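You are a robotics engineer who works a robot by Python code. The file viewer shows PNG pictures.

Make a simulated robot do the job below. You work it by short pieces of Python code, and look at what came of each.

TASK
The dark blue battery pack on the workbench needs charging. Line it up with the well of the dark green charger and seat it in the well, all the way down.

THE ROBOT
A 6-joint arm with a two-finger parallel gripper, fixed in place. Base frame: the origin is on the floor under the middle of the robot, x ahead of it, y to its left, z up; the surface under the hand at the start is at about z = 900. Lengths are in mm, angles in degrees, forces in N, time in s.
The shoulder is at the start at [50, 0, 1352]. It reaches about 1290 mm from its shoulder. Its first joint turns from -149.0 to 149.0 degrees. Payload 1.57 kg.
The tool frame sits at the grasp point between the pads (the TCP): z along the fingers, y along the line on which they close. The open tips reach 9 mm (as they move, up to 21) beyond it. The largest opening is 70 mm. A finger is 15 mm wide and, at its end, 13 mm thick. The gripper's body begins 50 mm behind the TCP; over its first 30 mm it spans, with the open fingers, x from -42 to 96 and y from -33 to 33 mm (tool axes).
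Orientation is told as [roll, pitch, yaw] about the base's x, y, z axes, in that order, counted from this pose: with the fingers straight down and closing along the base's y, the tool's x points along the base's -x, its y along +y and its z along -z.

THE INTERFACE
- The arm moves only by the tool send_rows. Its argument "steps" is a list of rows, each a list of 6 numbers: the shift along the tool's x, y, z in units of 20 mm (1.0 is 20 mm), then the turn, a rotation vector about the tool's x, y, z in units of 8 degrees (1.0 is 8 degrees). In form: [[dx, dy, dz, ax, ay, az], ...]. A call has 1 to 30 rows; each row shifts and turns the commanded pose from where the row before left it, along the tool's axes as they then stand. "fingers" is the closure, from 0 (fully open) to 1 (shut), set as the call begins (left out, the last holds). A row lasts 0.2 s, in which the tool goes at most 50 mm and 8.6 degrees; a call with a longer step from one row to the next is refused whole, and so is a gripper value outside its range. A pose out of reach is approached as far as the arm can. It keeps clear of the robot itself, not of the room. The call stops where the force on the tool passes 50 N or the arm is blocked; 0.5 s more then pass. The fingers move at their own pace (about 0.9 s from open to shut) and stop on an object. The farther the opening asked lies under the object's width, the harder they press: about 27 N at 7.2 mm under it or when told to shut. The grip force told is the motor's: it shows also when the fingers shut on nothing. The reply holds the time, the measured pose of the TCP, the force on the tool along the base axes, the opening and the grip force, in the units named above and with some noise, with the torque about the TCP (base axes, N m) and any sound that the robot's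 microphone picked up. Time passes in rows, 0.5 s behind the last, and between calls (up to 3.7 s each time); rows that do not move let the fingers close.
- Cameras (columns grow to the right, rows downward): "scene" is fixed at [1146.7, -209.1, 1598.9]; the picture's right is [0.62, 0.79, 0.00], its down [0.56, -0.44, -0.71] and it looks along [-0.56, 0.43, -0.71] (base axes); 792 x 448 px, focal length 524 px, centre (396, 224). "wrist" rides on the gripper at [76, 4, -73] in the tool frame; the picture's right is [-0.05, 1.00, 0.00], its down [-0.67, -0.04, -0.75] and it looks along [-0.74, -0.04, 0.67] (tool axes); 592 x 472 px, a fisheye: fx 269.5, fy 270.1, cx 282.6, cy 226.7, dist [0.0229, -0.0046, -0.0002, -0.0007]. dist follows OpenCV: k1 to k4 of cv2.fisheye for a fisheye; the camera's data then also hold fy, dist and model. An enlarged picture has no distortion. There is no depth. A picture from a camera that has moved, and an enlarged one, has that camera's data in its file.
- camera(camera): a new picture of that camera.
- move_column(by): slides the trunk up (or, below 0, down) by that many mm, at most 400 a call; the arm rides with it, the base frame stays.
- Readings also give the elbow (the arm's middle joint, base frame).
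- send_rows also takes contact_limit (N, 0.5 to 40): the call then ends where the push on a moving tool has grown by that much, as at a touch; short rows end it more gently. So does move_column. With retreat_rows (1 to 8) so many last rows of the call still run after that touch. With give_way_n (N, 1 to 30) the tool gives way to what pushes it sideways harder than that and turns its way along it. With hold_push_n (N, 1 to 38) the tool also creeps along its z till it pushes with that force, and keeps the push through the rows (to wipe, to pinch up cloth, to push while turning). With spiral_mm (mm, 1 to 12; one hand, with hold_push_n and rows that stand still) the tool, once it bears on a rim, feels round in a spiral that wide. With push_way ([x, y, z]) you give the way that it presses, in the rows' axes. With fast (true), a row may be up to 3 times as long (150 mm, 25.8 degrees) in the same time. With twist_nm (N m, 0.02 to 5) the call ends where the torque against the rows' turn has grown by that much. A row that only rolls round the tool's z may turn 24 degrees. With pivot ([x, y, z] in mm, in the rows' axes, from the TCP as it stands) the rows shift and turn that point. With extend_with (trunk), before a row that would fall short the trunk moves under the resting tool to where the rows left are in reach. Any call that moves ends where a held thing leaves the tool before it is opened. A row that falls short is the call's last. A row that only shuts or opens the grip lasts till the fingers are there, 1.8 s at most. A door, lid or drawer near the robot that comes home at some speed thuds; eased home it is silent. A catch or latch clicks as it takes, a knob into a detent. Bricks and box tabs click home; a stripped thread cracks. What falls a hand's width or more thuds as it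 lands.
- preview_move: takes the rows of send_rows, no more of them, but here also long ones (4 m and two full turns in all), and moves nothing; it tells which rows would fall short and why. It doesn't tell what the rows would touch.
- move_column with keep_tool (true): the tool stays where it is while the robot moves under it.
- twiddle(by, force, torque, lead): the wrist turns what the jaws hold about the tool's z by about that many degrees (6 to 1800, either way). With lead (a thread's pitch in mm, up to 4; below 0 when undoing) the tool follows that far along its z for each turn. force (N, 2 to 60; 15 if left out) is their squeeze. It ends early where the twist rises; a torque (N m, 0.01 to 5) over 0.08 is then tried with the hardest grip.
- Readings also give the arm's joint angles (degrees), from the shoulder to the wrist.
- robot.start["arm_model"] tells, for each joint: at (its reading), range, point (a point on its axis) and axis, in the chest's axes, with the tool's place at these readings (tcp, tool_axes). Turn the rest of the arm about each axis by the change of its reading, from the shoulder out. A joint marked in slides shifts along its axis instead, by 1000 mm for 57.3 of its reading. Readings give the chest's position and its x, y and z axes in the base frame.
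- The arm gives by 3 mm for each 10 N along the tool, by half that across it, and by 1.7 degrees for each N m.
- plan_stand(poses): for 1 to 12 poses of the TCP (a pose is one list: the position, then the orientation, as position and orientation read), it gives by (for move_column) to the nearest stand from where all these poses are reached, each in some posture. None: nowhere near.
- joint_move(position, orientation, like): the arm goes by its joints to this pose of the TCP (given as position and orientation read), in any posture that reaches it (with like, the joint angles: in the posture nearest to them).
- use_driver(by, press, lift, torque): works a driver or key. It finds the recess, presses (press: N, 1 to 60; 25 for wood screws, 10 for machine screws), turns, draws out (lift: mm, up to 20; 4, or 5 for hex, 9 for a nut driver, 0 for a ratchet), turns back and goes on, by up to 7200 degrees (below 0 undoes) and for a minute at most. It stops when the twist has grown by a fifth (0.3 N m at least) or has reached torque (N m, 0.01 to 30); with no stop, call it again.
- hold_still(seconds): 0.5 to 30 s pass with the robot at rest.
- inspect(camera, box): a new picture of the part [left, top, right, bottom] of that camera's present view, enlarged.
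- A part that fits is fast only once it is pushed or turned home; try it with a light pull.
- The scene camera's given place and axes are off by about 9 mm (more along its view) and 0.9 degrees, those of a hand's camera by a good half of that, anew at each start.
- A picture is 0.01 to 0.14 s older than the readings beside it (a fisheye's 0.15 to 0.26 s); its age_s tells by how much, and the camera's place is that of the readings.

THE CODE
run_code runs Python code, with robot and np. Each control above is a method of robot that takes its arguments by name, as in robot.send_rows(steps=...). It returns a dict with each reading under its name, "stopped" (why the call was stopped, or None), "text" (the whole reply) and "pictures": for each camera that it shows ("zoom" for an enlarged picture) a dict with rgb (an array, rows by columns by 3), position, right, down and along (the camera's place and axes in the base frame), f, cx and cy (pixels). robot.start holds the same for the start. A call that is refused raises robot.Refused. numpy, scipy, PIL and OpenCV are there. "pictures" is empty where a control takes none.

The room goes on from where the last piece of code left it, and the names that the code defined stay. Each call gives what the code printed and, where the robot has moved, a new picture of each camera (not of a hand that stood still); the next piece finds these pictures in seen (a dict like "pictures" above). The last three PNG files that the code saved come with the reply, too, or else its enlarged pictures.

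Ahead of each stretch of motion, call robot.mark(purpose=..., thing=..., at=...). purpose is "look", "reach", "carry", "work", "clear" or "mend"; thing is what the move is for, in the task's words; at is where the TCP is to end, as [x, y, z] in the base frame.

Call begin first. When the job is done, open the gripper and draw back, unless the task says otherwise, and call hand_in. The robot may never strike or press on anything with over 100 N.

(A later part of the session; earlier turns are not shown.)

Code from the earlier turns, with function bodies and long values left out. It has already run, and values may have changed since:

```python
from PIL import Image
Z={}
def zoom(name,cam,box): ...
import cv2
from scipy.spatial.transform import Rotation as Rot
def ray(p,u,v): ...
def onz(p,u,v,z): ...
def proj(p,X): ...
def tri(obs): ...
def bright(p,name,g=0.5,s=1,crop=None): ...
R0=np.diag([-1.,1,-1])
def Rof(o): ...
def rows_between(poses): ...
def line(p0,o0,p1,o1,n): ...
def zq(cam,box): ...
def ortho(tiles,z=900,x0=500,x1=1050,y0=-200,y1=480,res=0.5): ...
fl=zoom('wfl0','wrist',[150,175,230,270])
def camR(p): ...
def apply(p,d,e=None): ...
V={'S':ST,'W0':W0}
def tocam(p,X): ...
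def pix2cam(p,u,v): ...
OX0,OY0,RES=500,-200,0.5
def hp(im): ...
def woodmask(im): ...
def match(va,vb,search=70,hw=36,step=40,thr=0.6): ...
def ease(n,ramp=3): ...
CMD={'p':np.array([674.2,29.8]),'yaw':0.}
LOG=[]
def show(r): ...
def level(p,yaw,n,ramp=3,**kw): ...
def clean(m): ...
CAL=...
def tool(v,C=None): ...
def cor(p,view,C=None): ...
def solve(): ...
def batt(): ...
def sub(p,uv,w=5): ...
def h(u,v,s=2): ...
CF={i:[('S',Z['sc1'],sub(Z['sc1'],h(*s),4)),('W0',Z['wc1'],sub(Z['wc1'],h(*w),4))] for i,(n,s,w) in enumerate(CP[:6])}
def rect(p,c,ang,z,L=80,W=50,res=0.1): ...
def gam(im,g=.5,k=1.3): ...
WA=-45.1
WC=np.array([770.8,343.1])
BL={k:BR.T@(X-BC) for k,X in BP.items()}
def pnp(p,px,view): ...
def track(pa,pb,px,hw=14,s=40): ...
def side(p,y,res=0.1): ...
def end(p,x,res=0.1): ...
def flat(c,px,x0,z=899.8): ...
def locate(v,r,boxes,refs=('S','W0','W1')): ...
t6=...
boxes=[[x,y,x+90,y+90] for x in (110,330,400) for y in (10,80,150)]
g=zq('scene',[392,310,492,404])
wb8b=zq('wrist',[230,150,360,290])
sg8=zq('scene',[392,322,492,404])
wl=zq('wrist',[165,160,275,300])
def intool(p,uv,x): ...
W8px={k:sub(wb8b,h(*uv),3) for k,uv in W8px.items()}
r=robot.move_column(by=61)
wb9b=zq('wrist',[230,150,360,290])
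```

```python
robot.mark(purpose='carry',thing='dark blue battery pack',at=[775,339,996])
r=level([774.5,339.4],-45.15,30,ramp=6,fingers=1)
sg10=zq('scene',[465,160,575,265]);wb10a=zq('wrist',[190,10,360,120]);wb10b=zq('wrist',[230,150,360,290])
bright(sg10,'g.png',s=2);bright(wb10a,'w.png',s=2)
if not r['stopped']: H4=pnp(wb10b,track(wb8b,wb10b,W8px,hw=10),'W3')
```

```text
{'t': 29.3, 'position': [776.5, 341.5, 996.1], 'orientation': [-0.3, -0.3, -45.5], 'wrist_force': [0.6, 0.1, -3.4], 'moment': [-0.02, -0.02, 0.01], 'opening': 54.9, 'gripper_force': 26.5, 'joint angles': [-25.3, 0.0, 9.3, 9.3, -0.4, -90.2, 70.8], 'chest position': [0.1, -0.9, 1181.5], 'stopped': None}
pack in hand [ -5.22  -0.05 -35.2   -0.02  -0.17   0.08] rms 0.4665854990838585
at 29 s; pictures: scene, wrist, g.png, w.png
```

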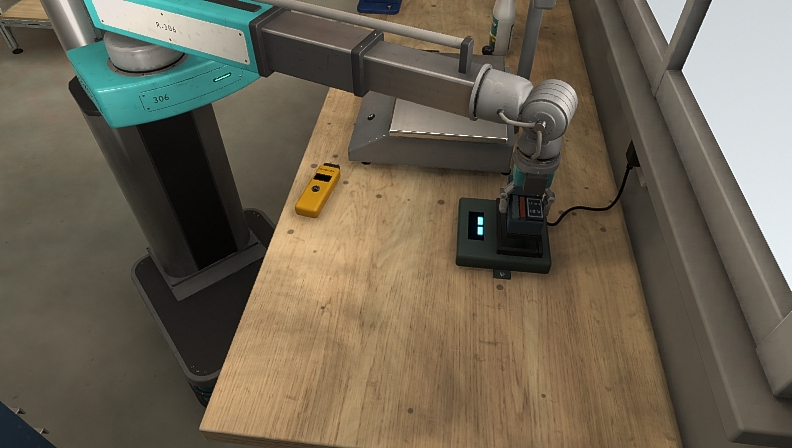

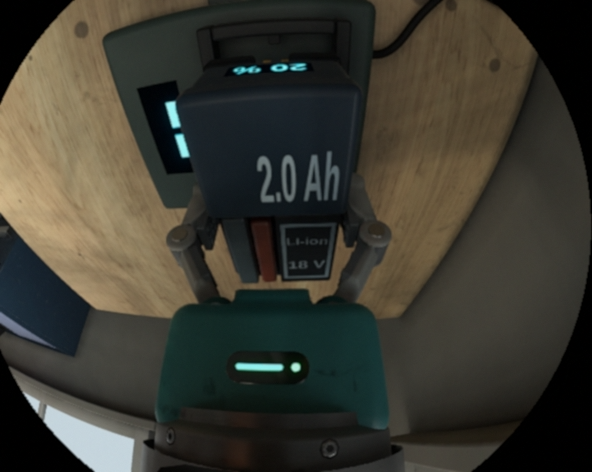

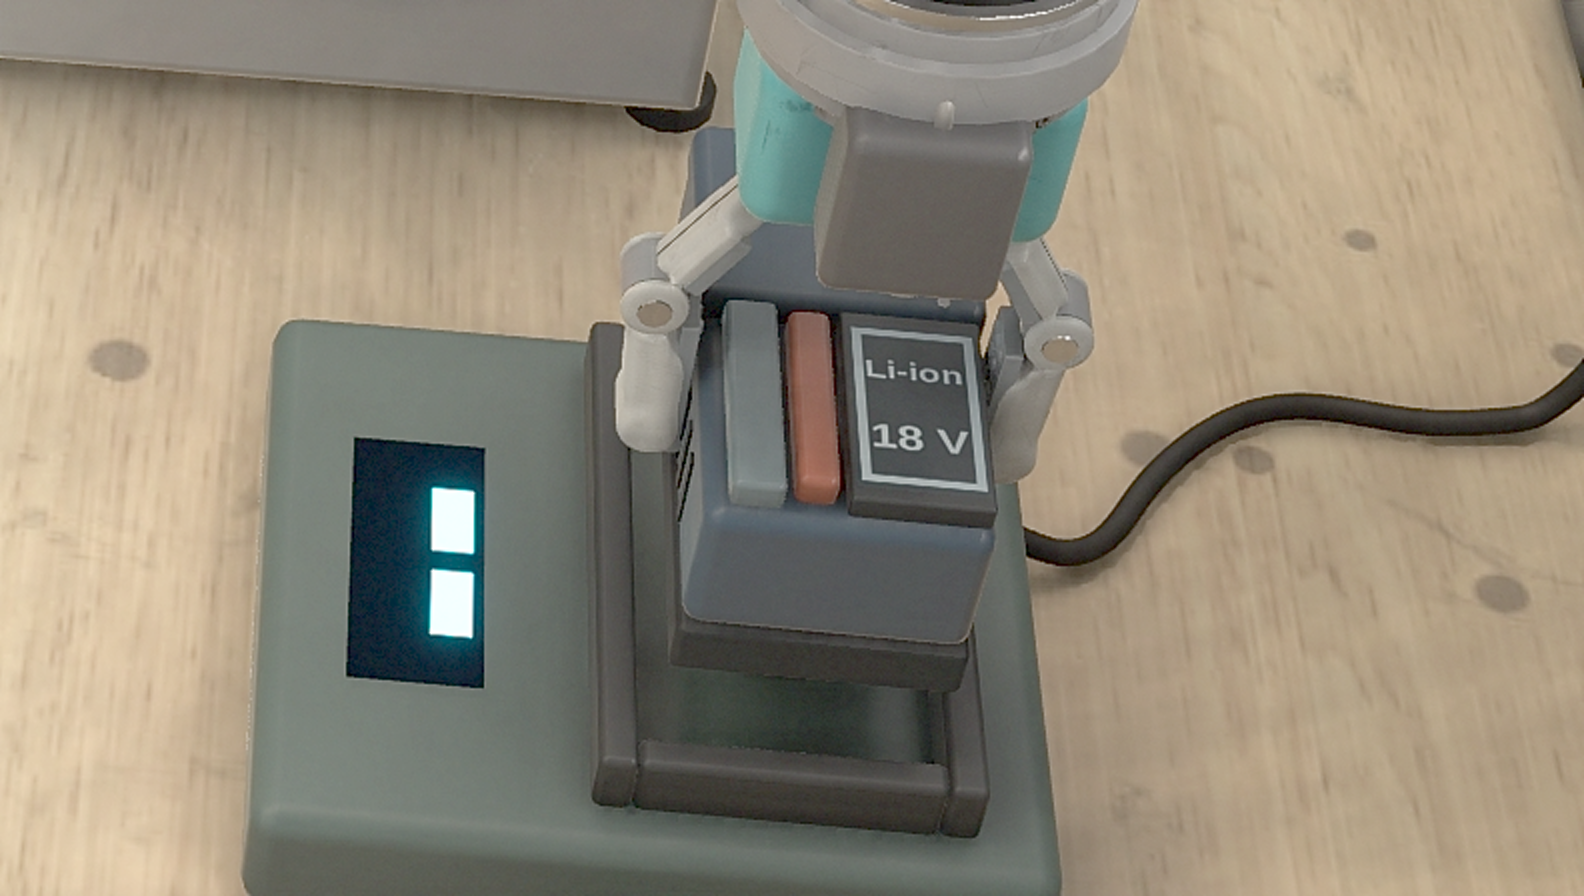

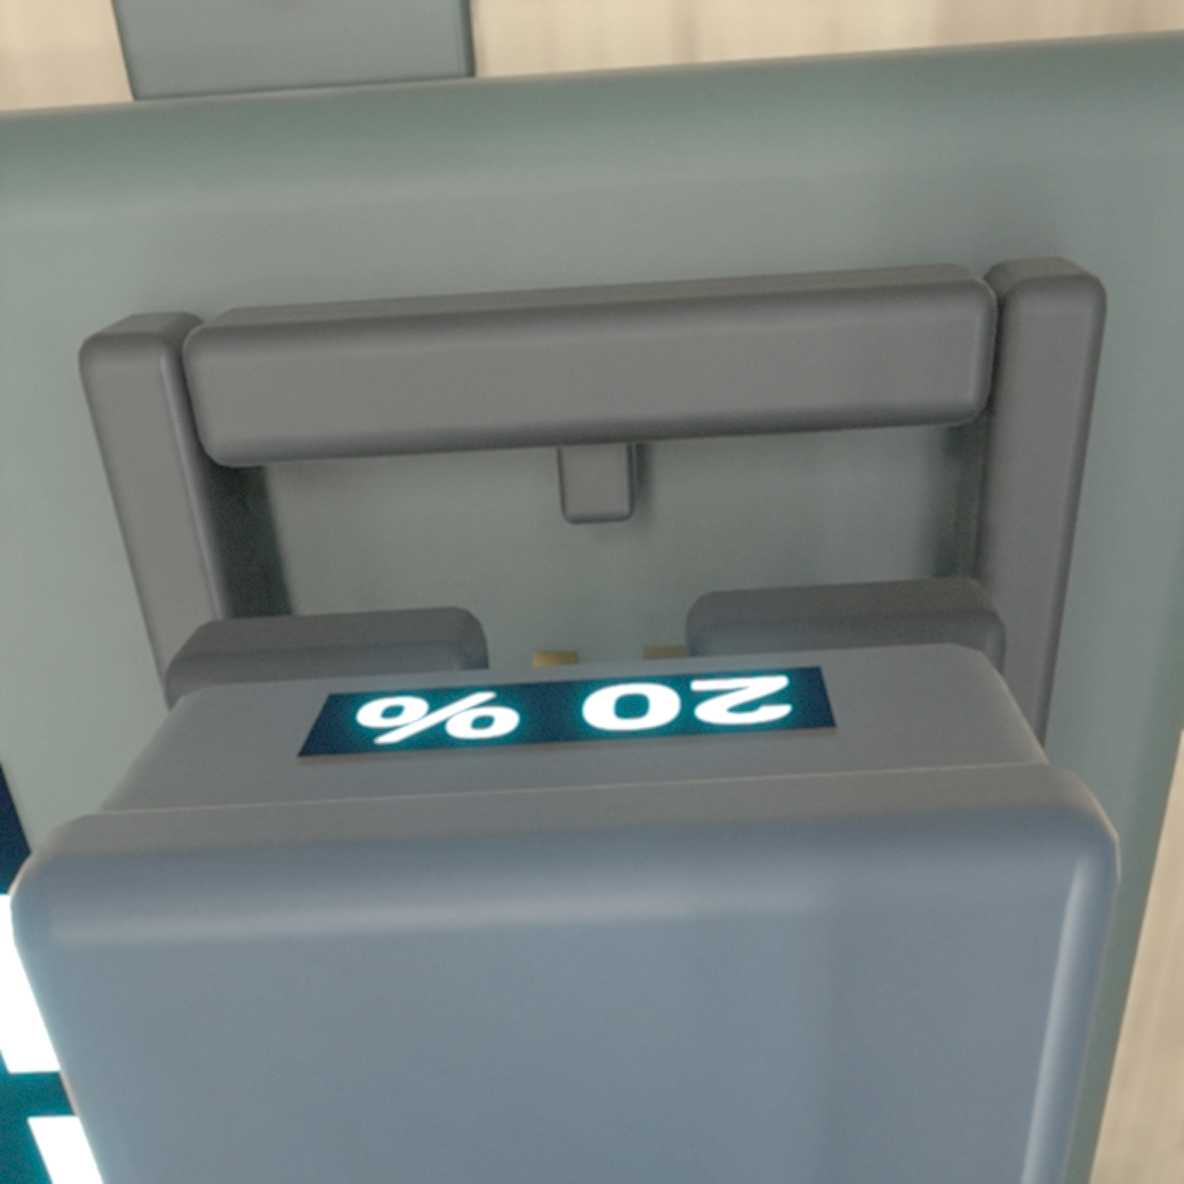

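```python
boxesC=[[x,y,x+80,y+80] for x,y in [(40,50),(40,120),(80,170),(90,220),(370,60),(420,30),(370,130),(390,190),(430,100)]]
t10,R10,o10=locate('W10',LOG[-1],boxesC)
WR=Rot.from_euler('z',WA,degrees=True).as_matrix();WO=np.r_[WC,930.]
def inwell(v,H):
    t,R=tool(v);tb=t+R@R0@H[:3];Rb=R@R0@Rot.from_rotvec(H[3:],degrees=True).as_matrix()
    print('pack in well frame',WR.T@(tb-WO),Rot.from_matrix(WR.T@Rb).as_rotvec(degrees=True));return tb,Rb
tb,Rb=inwell('W10',H4)
S10={'L1':(987,492),'L2':(860,482),'L3':(851,326),'L4':(972,336)};S10={k:sub(sg10,h(*uv),2) for k,uv in S10.items()}
x=flat(cor(sg10,'S'),S10,[771,343,-45],z=tb[2]);print(WR.T@(np.r_[x[:2],tb[2]]-WO))
def over(p,v,name,polys,s=2):
    im=cv2.resize(gam(p['rgb']),None,fx=s,fy=s,interpolation=cv2.INTER_CUBIC);c=cor(p,v)
    for P,col in polys:
        uv=(proj(c,P)+.5)*s-.5;cv2.polylines(im,[np.round(uv*16).astype(np.int32)],True,col,1,cv2.LINE_AA,4)
    Image.fromarray(im).save(name)
def box(o,R,a,b,z): return o+np.array([[a,b,z],[-a,b,z],[-a,-b,z],[a,-b,z]])@R.T
drop=tb.copy();drop[2]=943.5
polys=[(box(WO,WR,56,29.8,13.5),(0,255,0)),(box(WO,WR,63.3,37.5,13.5),(0,255,0)),(box(tb,Rb,54,28,0.5),(255,255,0)),(box(drop,Rb,54,28,0),(255,0,0))]
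over(sg10,'S','g.png',polys);over(wb10a,'W10','w.png',polys)
```

```text
S W10 178 [-0.55  6.91] [2.11 2.68]
W0 W10 165 [-0.69  7.21] [2.15 2.67]
W1 W10 101 [-0.91  7.94] [1.74 1.11]
S W10 270 [-0.07  0.15] [0.37 0.57]
W0 W10 266 [-0.09  0.16] [0.38 0.58]
W1 W10 155 [-0.08  0.11] [0.48 0.53]
tool [776.81 338.27 997.05] [ -0.33  -0.33 -44.95] rms 0.15505175391532997
pack in well frame [ 2.64  0.59 31.83] [-0.35 -0.5   0.23]
pack [772.47 343.52 -45.23] rms 0.5207950109839241
[ 0.88  1.48 31.83]
at 29 s; pictures: g.png, w.png
```

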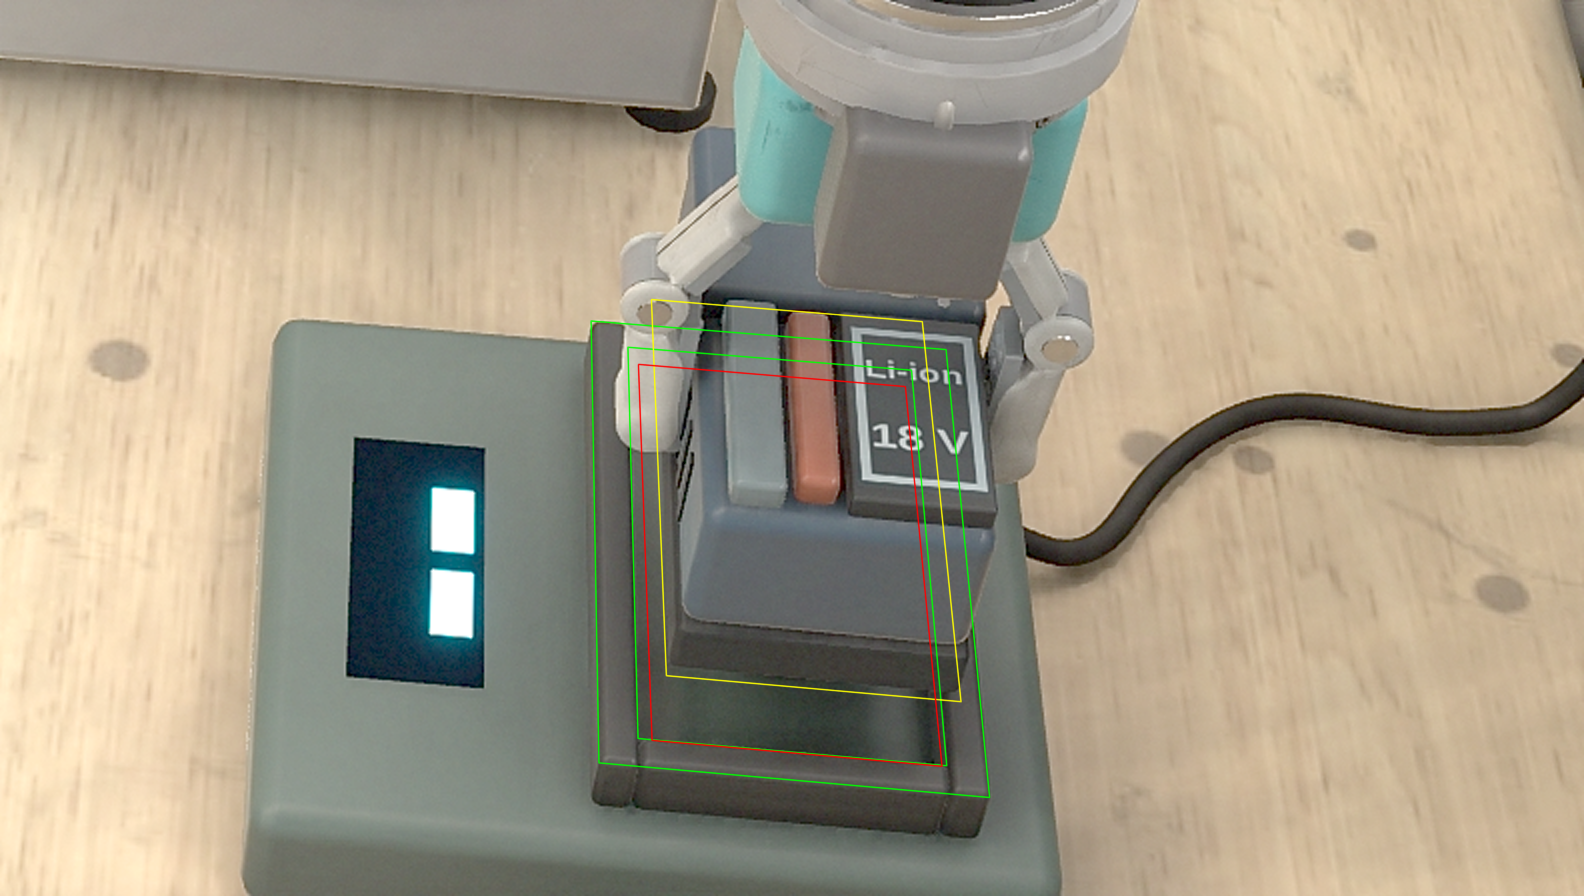

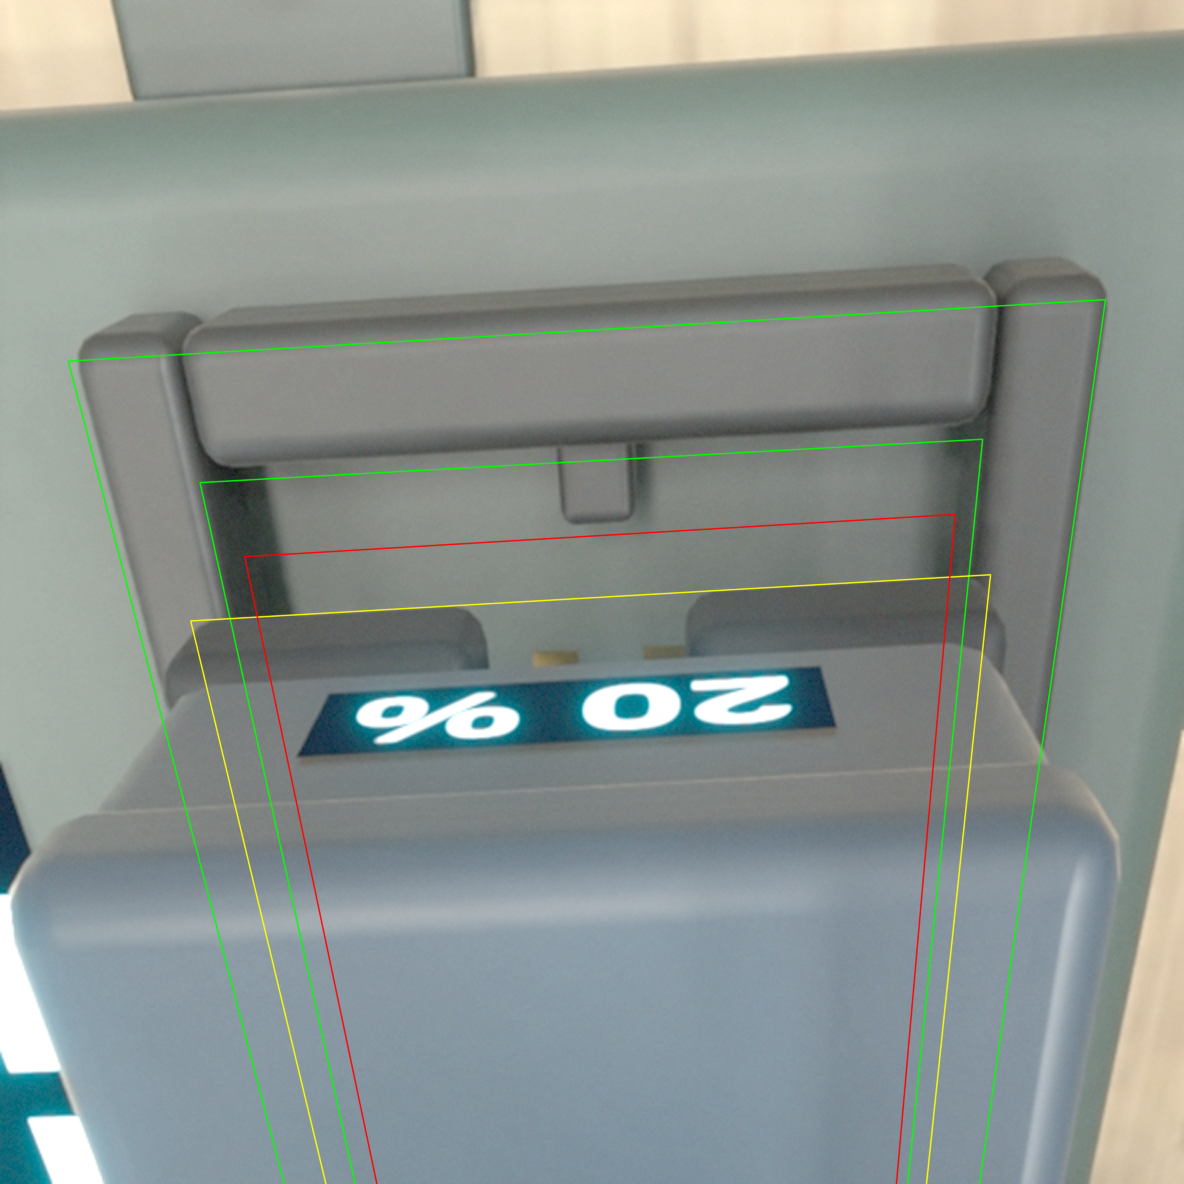

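```python
import matplotlib
```

```text
Traceback (most recent call last):
  File "code26", line 2, in <module>
    import matplotlib
ModuleNotFoundError: No module named 'matplotlib'
at 29 s; pictures: none, as the robot has not moved
```

```python
m=match('S','W10',search=10,hw=28,step=30)
c=cor(V['S'][0],'S');w=m[:,:3]@camR(c).T;Pa=c['position']+w*((CAL['z']-c['position'][2])/w[:,2])[:,None]
B=ortho([cor(t,'W10') for t in V['W10']],CAL['z']).copy()
for P,d in zip(Pa,m[:,6:]):
    a=((P[:2]-[OX0,OY0])/RES);cv2.circle(B,tuple(int(x) for x in a),2,(0,0,255),-1);cv2.line(B,tuple(int(x) for x in a),tuple(int(x) for x in a+d*40),(255,0,0),2)
Image.fromarray(B[::-1]).save('o.png')
wd10=zq('wrist',[125,65,225,185]);bright(wd10,'w.png',s=2)
print([(round(t['f']),t['along']) for t in V['W10']])
```

```text
S W10 267 [-0.01  0.01] [0.48 0.45]
[(703, array([ 0.49, -0.56, -0.66])), (922, array([ 0.49, -0.56, -0.66])), (1318, array([ 0.49, -0.56, -0.66])), (1349, array([ 0.49, -0.56, -0.66])), (1227, array([ 0.49, -0.56, -0.66])), (788, array([ 0.49, -0.56, -0.66])), (1449, array([ 0.49, -0.56, -0.66])), (1436, array([ 0.49, -0.56, -0.66])), (968, array([ 0.49, -0.56, -0.66]))]
at 29 s; pictures: o.png, w.png
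```

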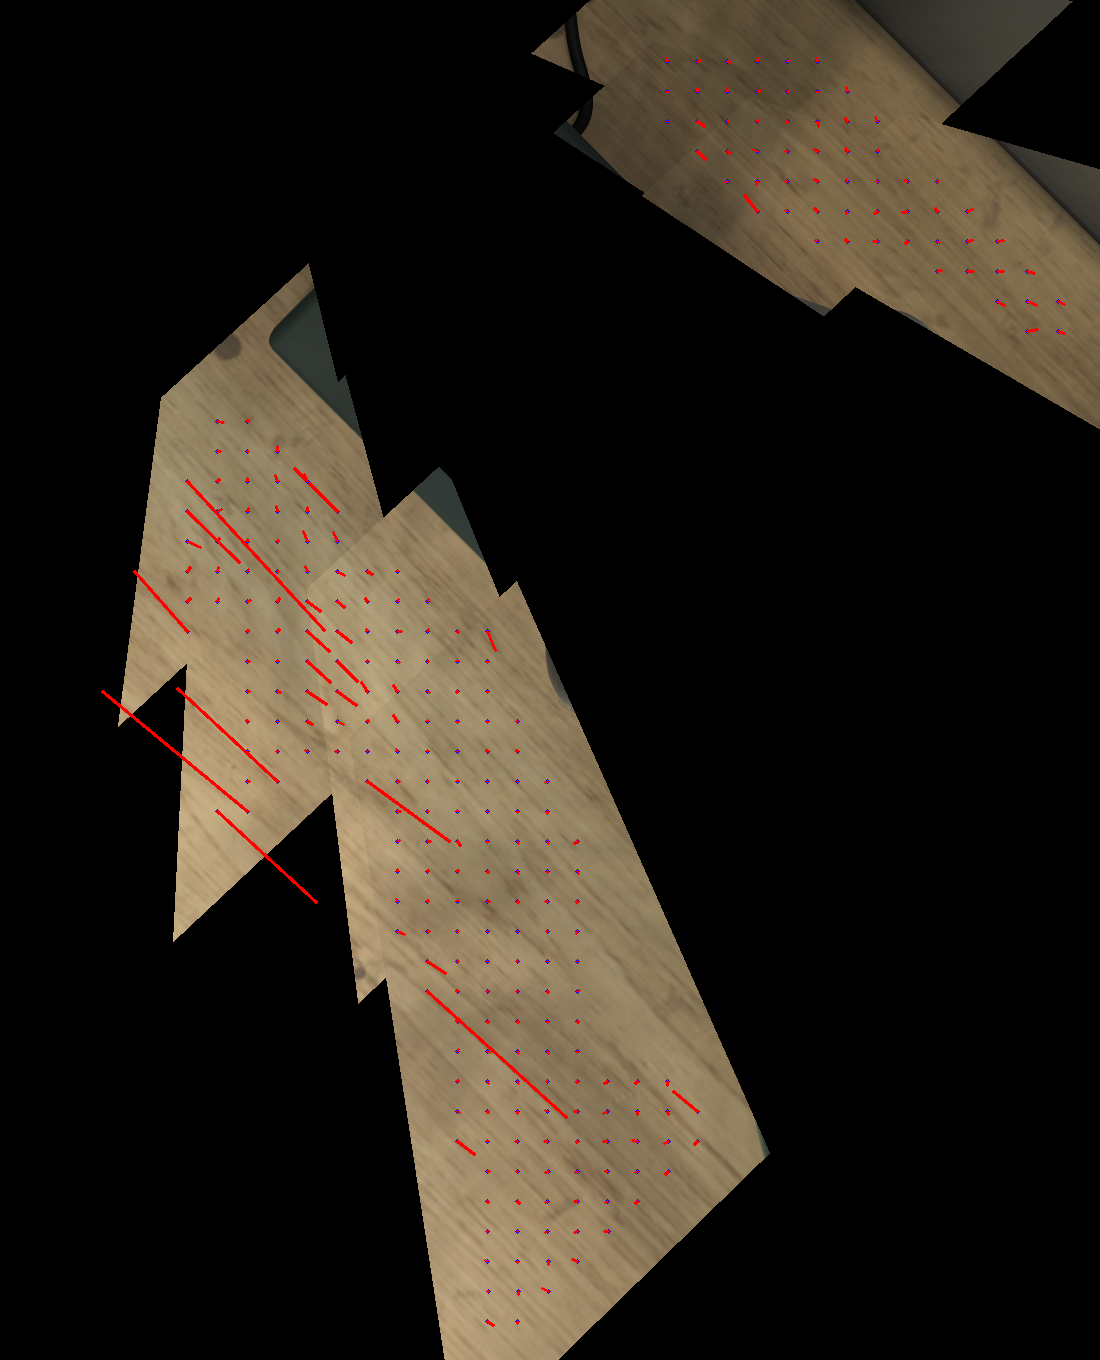

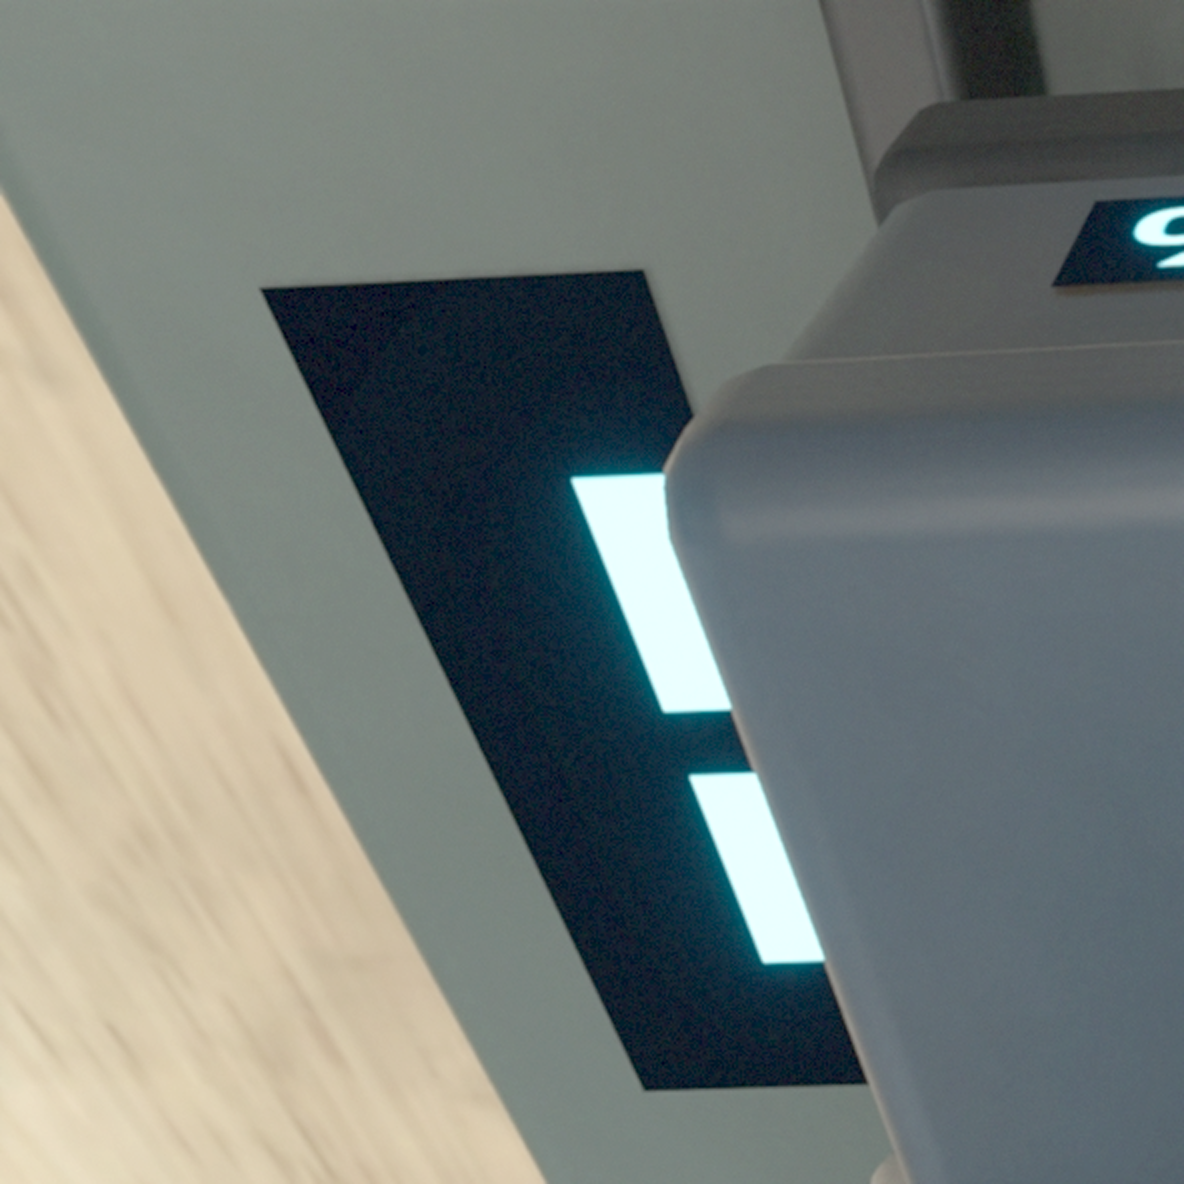

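```python
r=robot.hold_still(seconds=0.5);show(r)
t11,R11,o11=locate('W11',r,boxesC)
sg11=zq('scene',[465,160,575,265]);wb11a=zq('wrist',[190,10,360,120]);wd11=zq('wrist',[125,65,225,185])
tb,Rb=inwell('W11',H4)
S11=track(sg10,sg11,S10,hw=8,s=10)
print('scene label residual px',{k:proj(cor(sg11,'S'),tb+Rb@BL[k])[0]-uv for k,uv in S11.items()})
D10={0:h(261,289),1:h(644,270),3:h(645,1090)};D11=track(wd10,wd11,D10,hw=12,s=20)
for k,uv in D11.items():
    X=tri([(cor(p,v),*q) for v,p,q in CF[k]])[0];print('display corner',WR.T@(X-WO),WR.T@(onz(cor(wd11,'W11'),*uv,X[2])-X))
drop=tb.copy();drop[2]=943.5
polys=[(box(WO,WR,56,29.8,13.5),(0,255,0)),(box(WO,WR,63.3,37.5,13.5),(0,255,0)),(box(tb,Rb,54,28,0.5),(255,255,0)),(box(drop,Rb,54,28,0),(255,0,0))]
over(sg11,'S','g.png',polys);over(wb11a,'W11','w.png',polys)
A=rect(cor(Z['sc1'],'S'),WC,WA,930,W=42);B=rect(cor(Z['wc1'],'W0'),WC,WA,930,W=42)
Image.fromarray(gam(np.vstack([A,B]))).save('well.png')
```

```text
{'t': 29.8, 'position': [776.5, 341.3, 996.1], 'orientation': [-0.3, -0.3, -45.4], 'wrist_force': [-0.2, 0.4, -4.0], 'moment': [-0.02, -0.04, 0.02], 'opening': 54.9, 'gripper_force': 27.0, 'joint angles': [-25.3, 0.0, 9.2, 9.3, -0.3, -90.2, 70.7], 'chest position': [0.1, -0.9, 1181.5], 'stopped': None}
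S W11 193 [0.41 5.23] [1.44 2.21]
W0 W11 183 [0.42 5.38] [1.49 2.18]
W1 W11 128 [0.87 6.34] [1.62 1.63]
S W11 272 [-0.03  0.02] [0.37 0.36]
W0 W11 265 [-0.04 -0.  ] [0.36 0.35]
W1 W11 156 [-0.01 -0.01] [0.39 0.36]
tool [776.26 339.42 997.02] [ -0.35  -0.32 -45.36] rms 0.11401050869159386
pack in well frame [ 1.43  1.03 31.79] [-0.37 -0.48 -0.18]
scene label residual px {'L1': array([-0.25,  1.95]), 'L2': array([-0.1 ,  0.07]), 'L3': array([0.34, 0.69]), 'L4': array([-0.32,  0.53])}
display corner [-35.38 -86.12   0.14] [-0.17 -0.    0.  ]
display corner [-35.68 -58.35  -0.21] [ 0.15 -0.2   0.  ]
display corner [ 34.08 -86.07   0.14] [-0.08  0.07  0.  ]
at 30 s; pictures: scene, wrist, g.png, w.png, well.png
```

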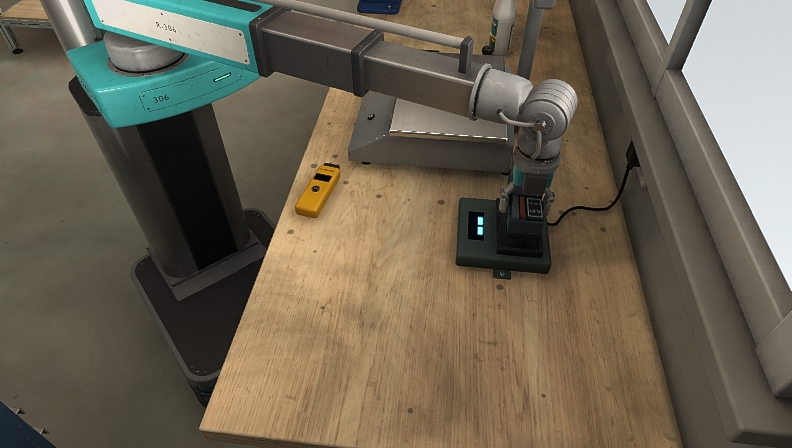

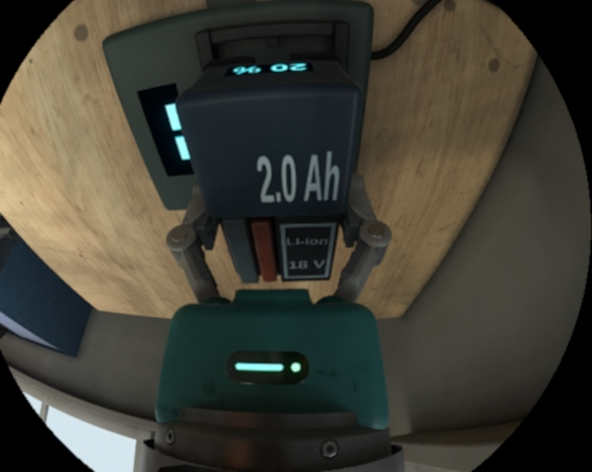

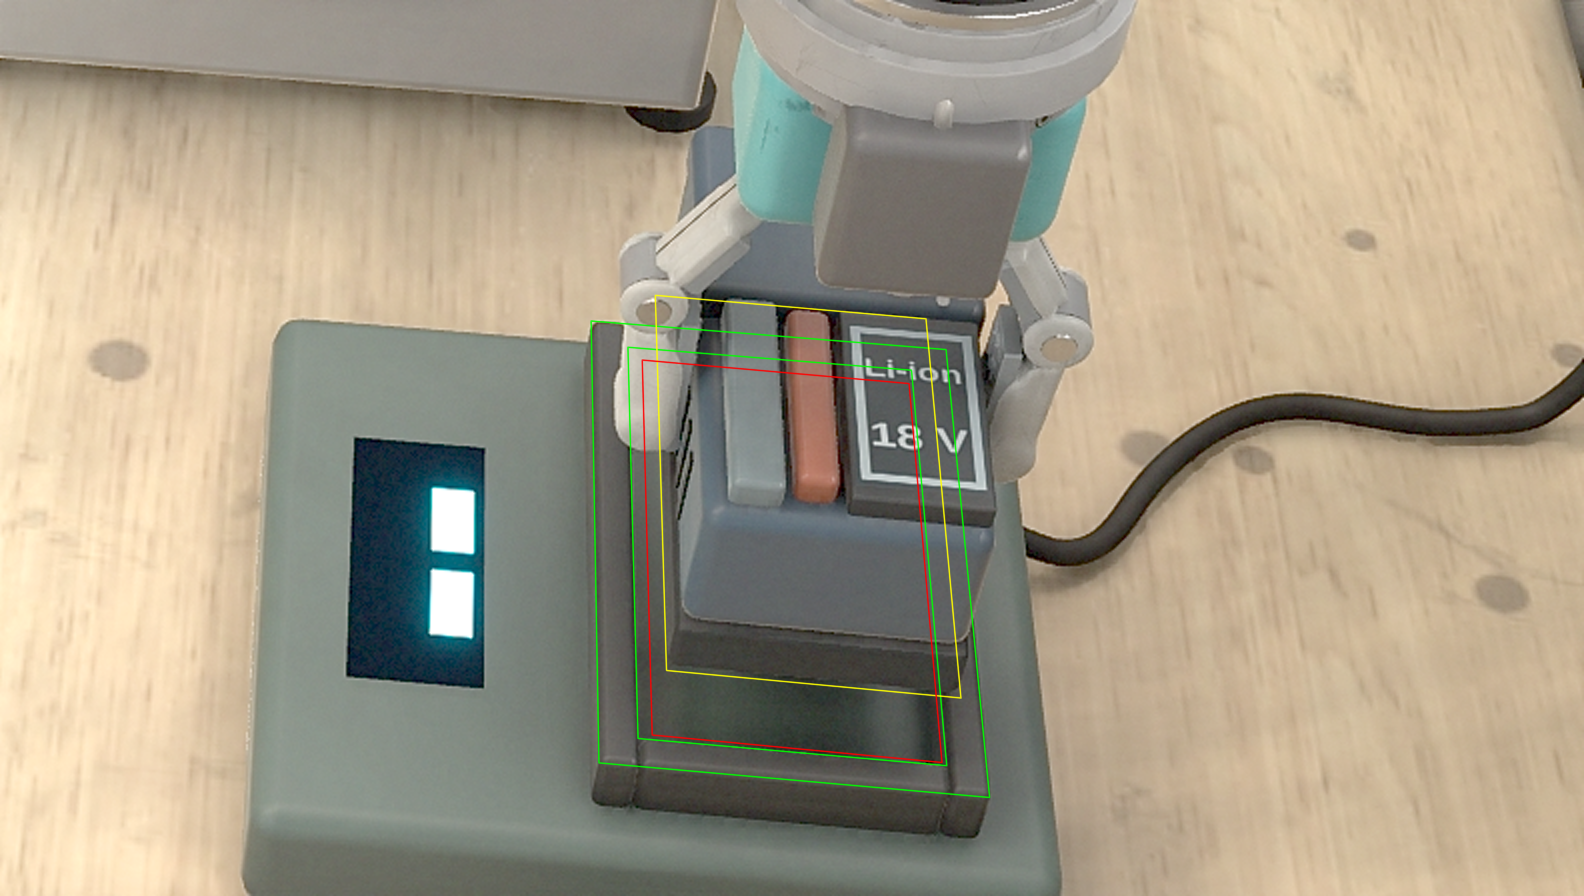

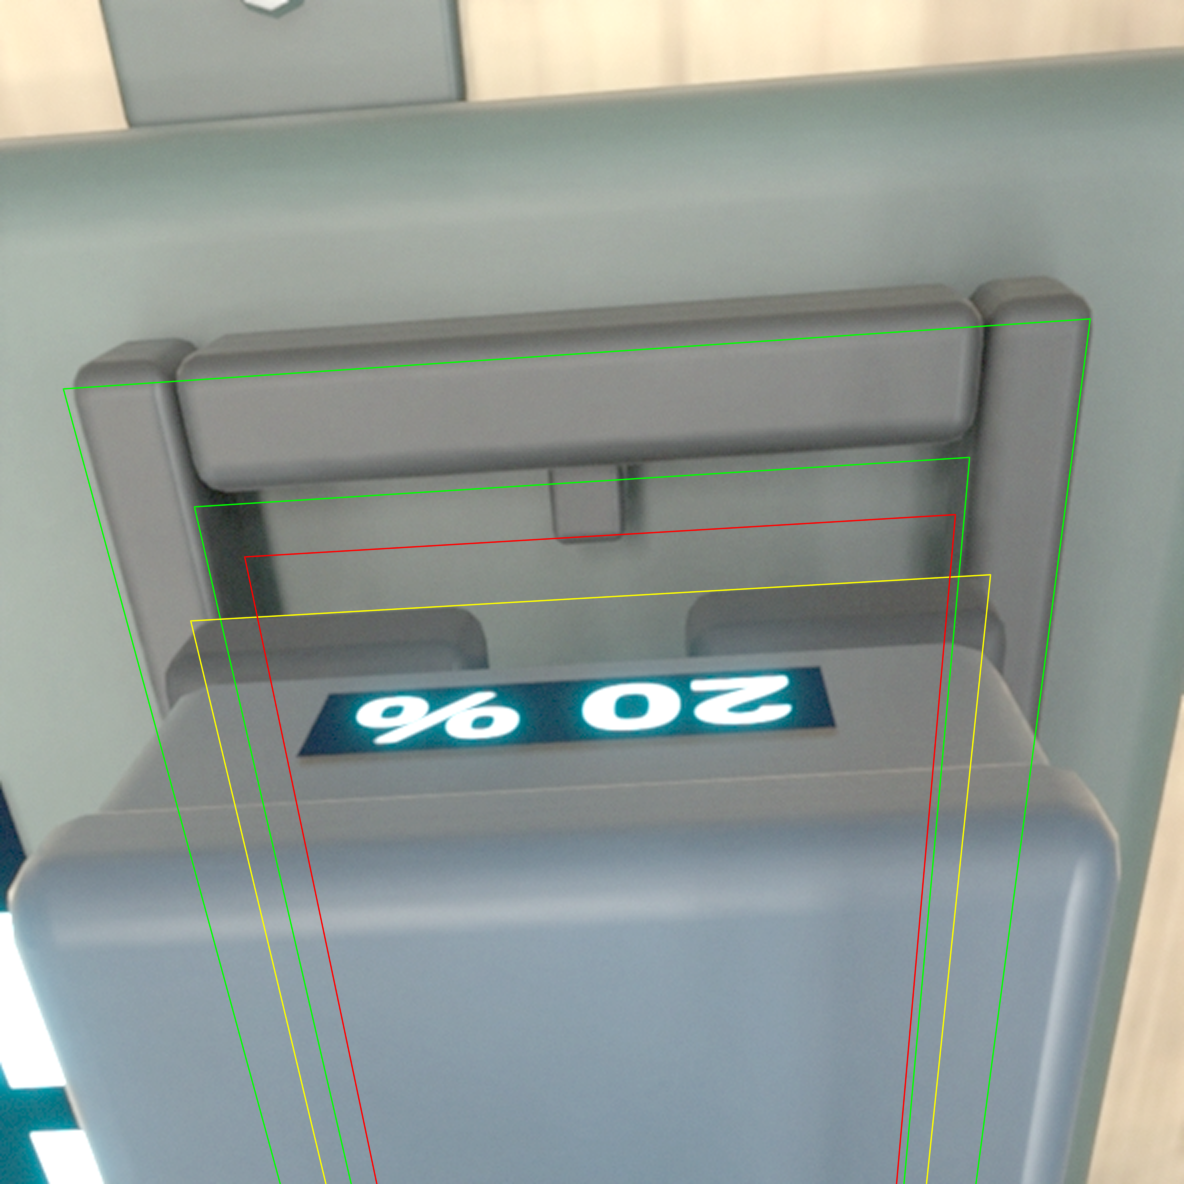

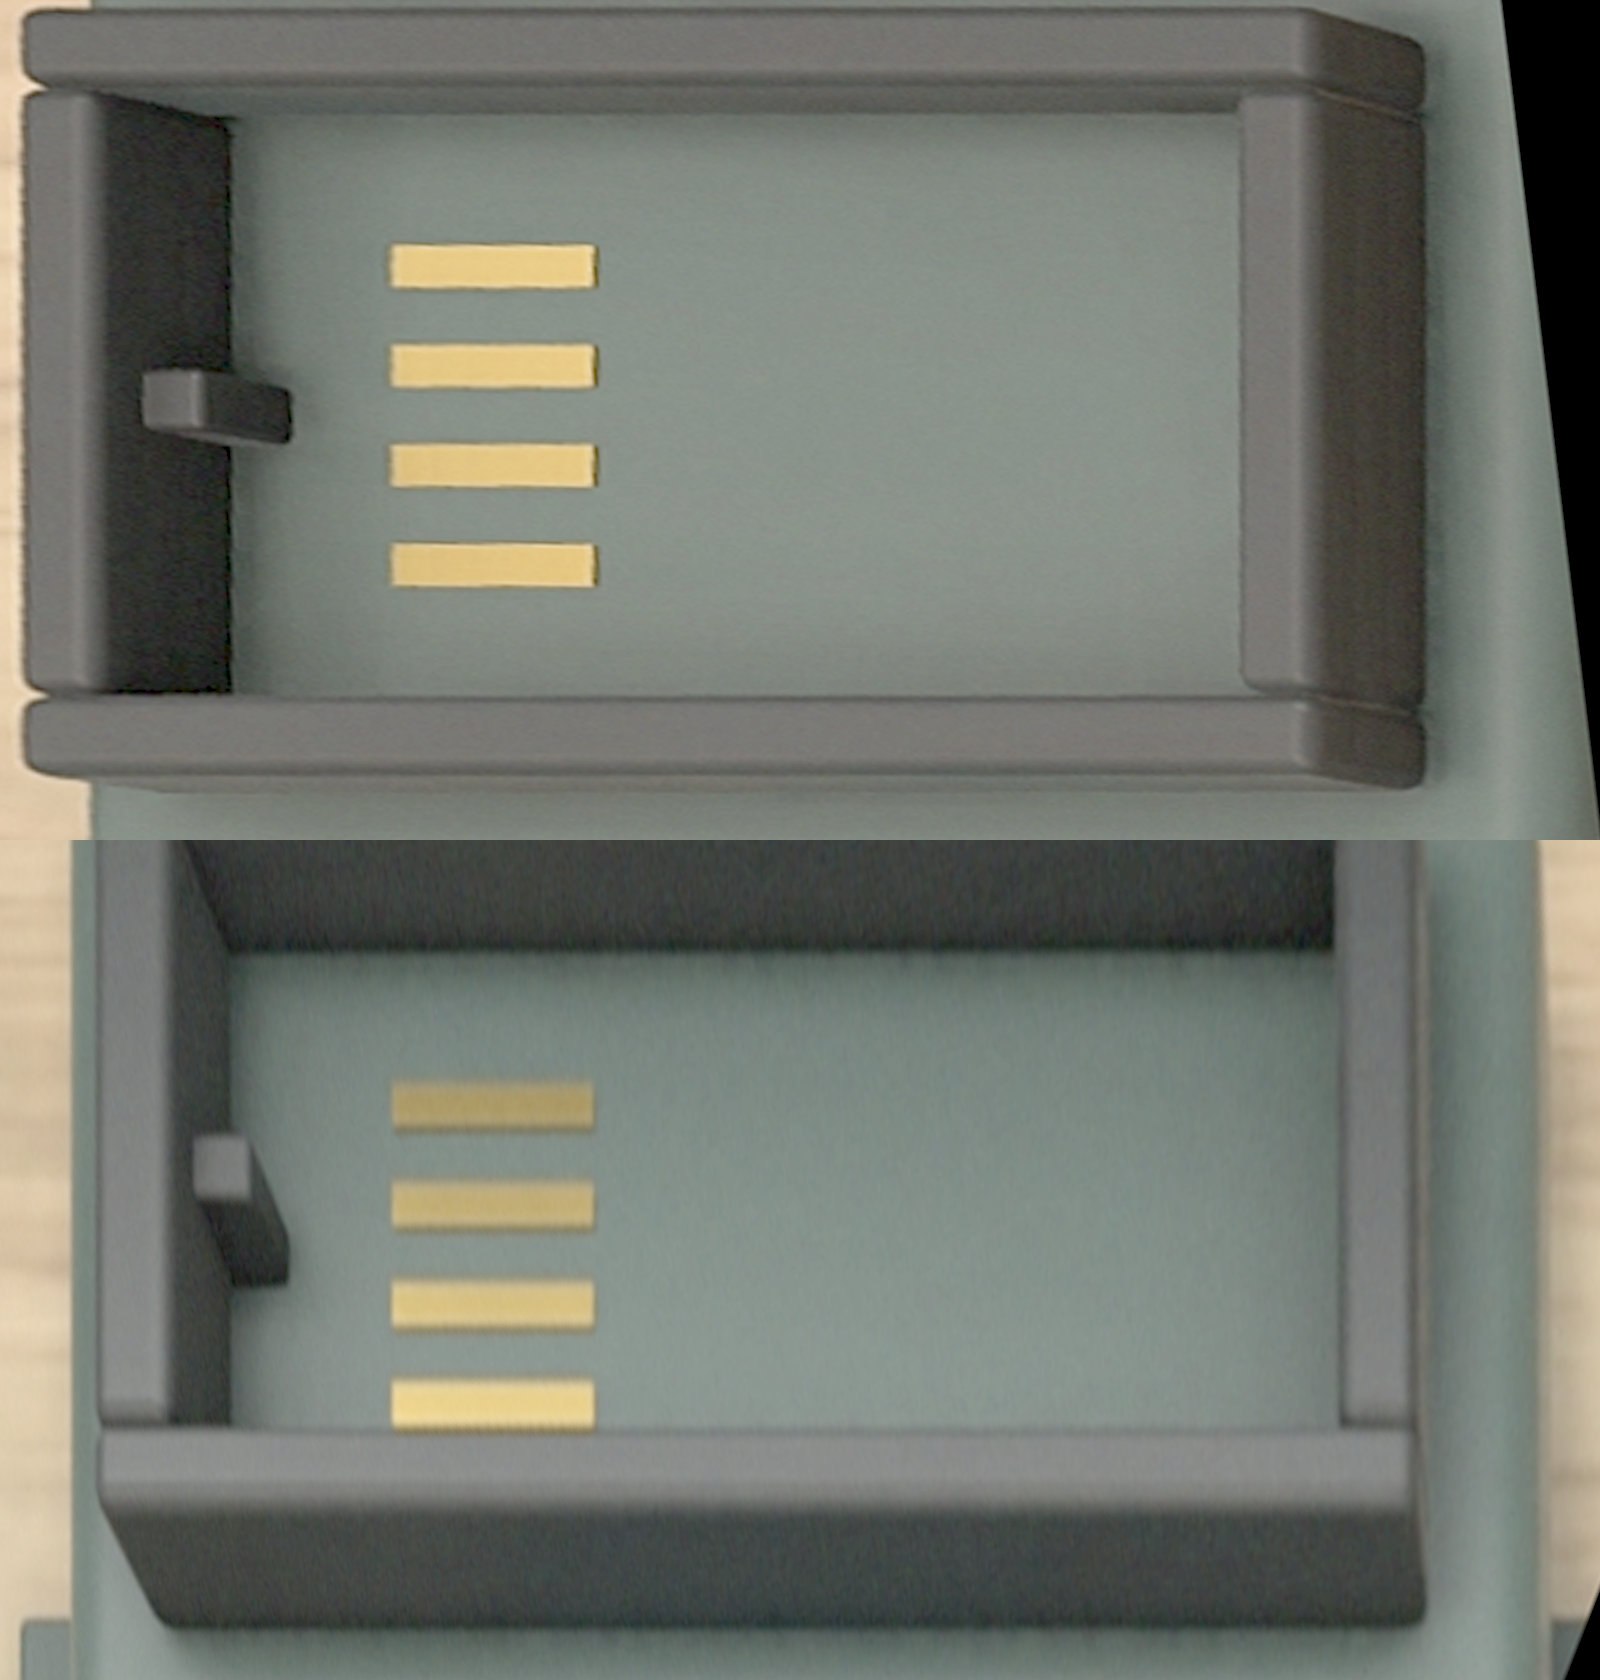

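```python
WO=WO+WR@[-0.65,0.4,0]
robot.mark(purpose='carry',thing='dark blue battery pack',at=[775,340,964])
level(CMD['p']+(WR@[-1.7,-0.6,0])[:2],CMD['yaw'],1)
r=robot.move_column(by=-34,contact_limit=10);show(r);print(r['text'])
def check(v,r):
    locate(v,r,boxesC,refs=('S','W0'))
    w=zq('wrist',[230,150,360,290]);H=pnp(w,track(wb8b,w,W8px,hw=10),'W3');inwell(v,H)
    s=zq('scene',[455,180,565,275]);bright(s,'g.png',s=2);a=zq('wrist',[150,10,370,150]);bright(a,'w.png',s=2);return s,a
sg12,wa12=check('W12',r)
```

```text
{'t': 30.5, 'position': [775.6, 342.4, 995.0], 'orientation': [-0.3, -0.3, -45.4], 'wrist_force': [-0.2, -1.0, -3.1], 'moment': [-0.04, -0.04, -0.02], 'opening': 54.9, 'gripper_force': 27.0, 'joint angles': [-25.3, 0.0, 9.2, 9.2, -0.3, -90.1, 70.7], 'chest position': [1.0, 0.2, 1181.9], 'stopped': None}
{'t': 33.3, 'position': [776.5, 340.4, 962.5], 'orientation': [-0.3, -0.1, -45.5], 'wrist_force': [-0.6, -1.3, -3.4], 'moment': [-0.06, -0.02, 0.02], 'opening': 54.9, 'gripper_force': 26.3, 'joint angles': [-25.2, 0.0, 9.2, 9.2, -0.2, -90.1, 70.7], 'chest position': [0.2, 0.5, 1150.8], 'stopped': 'the force on the tool changed by as much as was asked; the commanded pose is now the measured one'}
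t: 33.3
position: [776.5, 340.4, 962.5]
orientation: [-0.3, -0.1, -45.5]
wrist_force: [-0.6, -1.3, -3.4]
moment: [-0.06, -0.02, 0.02]
opening: 54.9
gripper_force: 26.3
joint angles: [-25.2, 0.0, 9.2, 9.2, -0.2, -90.1, 70.7]
elbow: [683.5, 301.0, 1153.7]
trunk travel left (down, up): [-645.0, 325.0]
chest position: [0.2, 0.5, 1150.8]
chest axes: [[1.0, 0.0, -0.0002], [0.0, 1.0, -0.0001], [0.0002, 0.0001, 1.0]]
stopped: the force on the tool changed by as much as was asked; the commanded pose is now the measured one
S W12 150 [-0.6   5.79] [1.75 3.13]
W0 W12 142 [-0.7   6.26] [2.   2.98]
S W12 150 [0.02 0.02] [0.19 0.19]
W0 W12 144 [-0.01 -0.02] [0.33 0.37]
tool [775.86 338.93 964.95] [ -0.1    0.05 -45.33] rms 0.13096290894921953
pack in hand [ -5.37   0.05 -35.03   0.18   0.09   0.04] rms 0.4735286887990117
pack in well frame [ 1.78  0.25 -0.07] [ 0.07  0.15 -0.2 ]
at 33 s; pictures: scene, wrist, g.png, w.png
```

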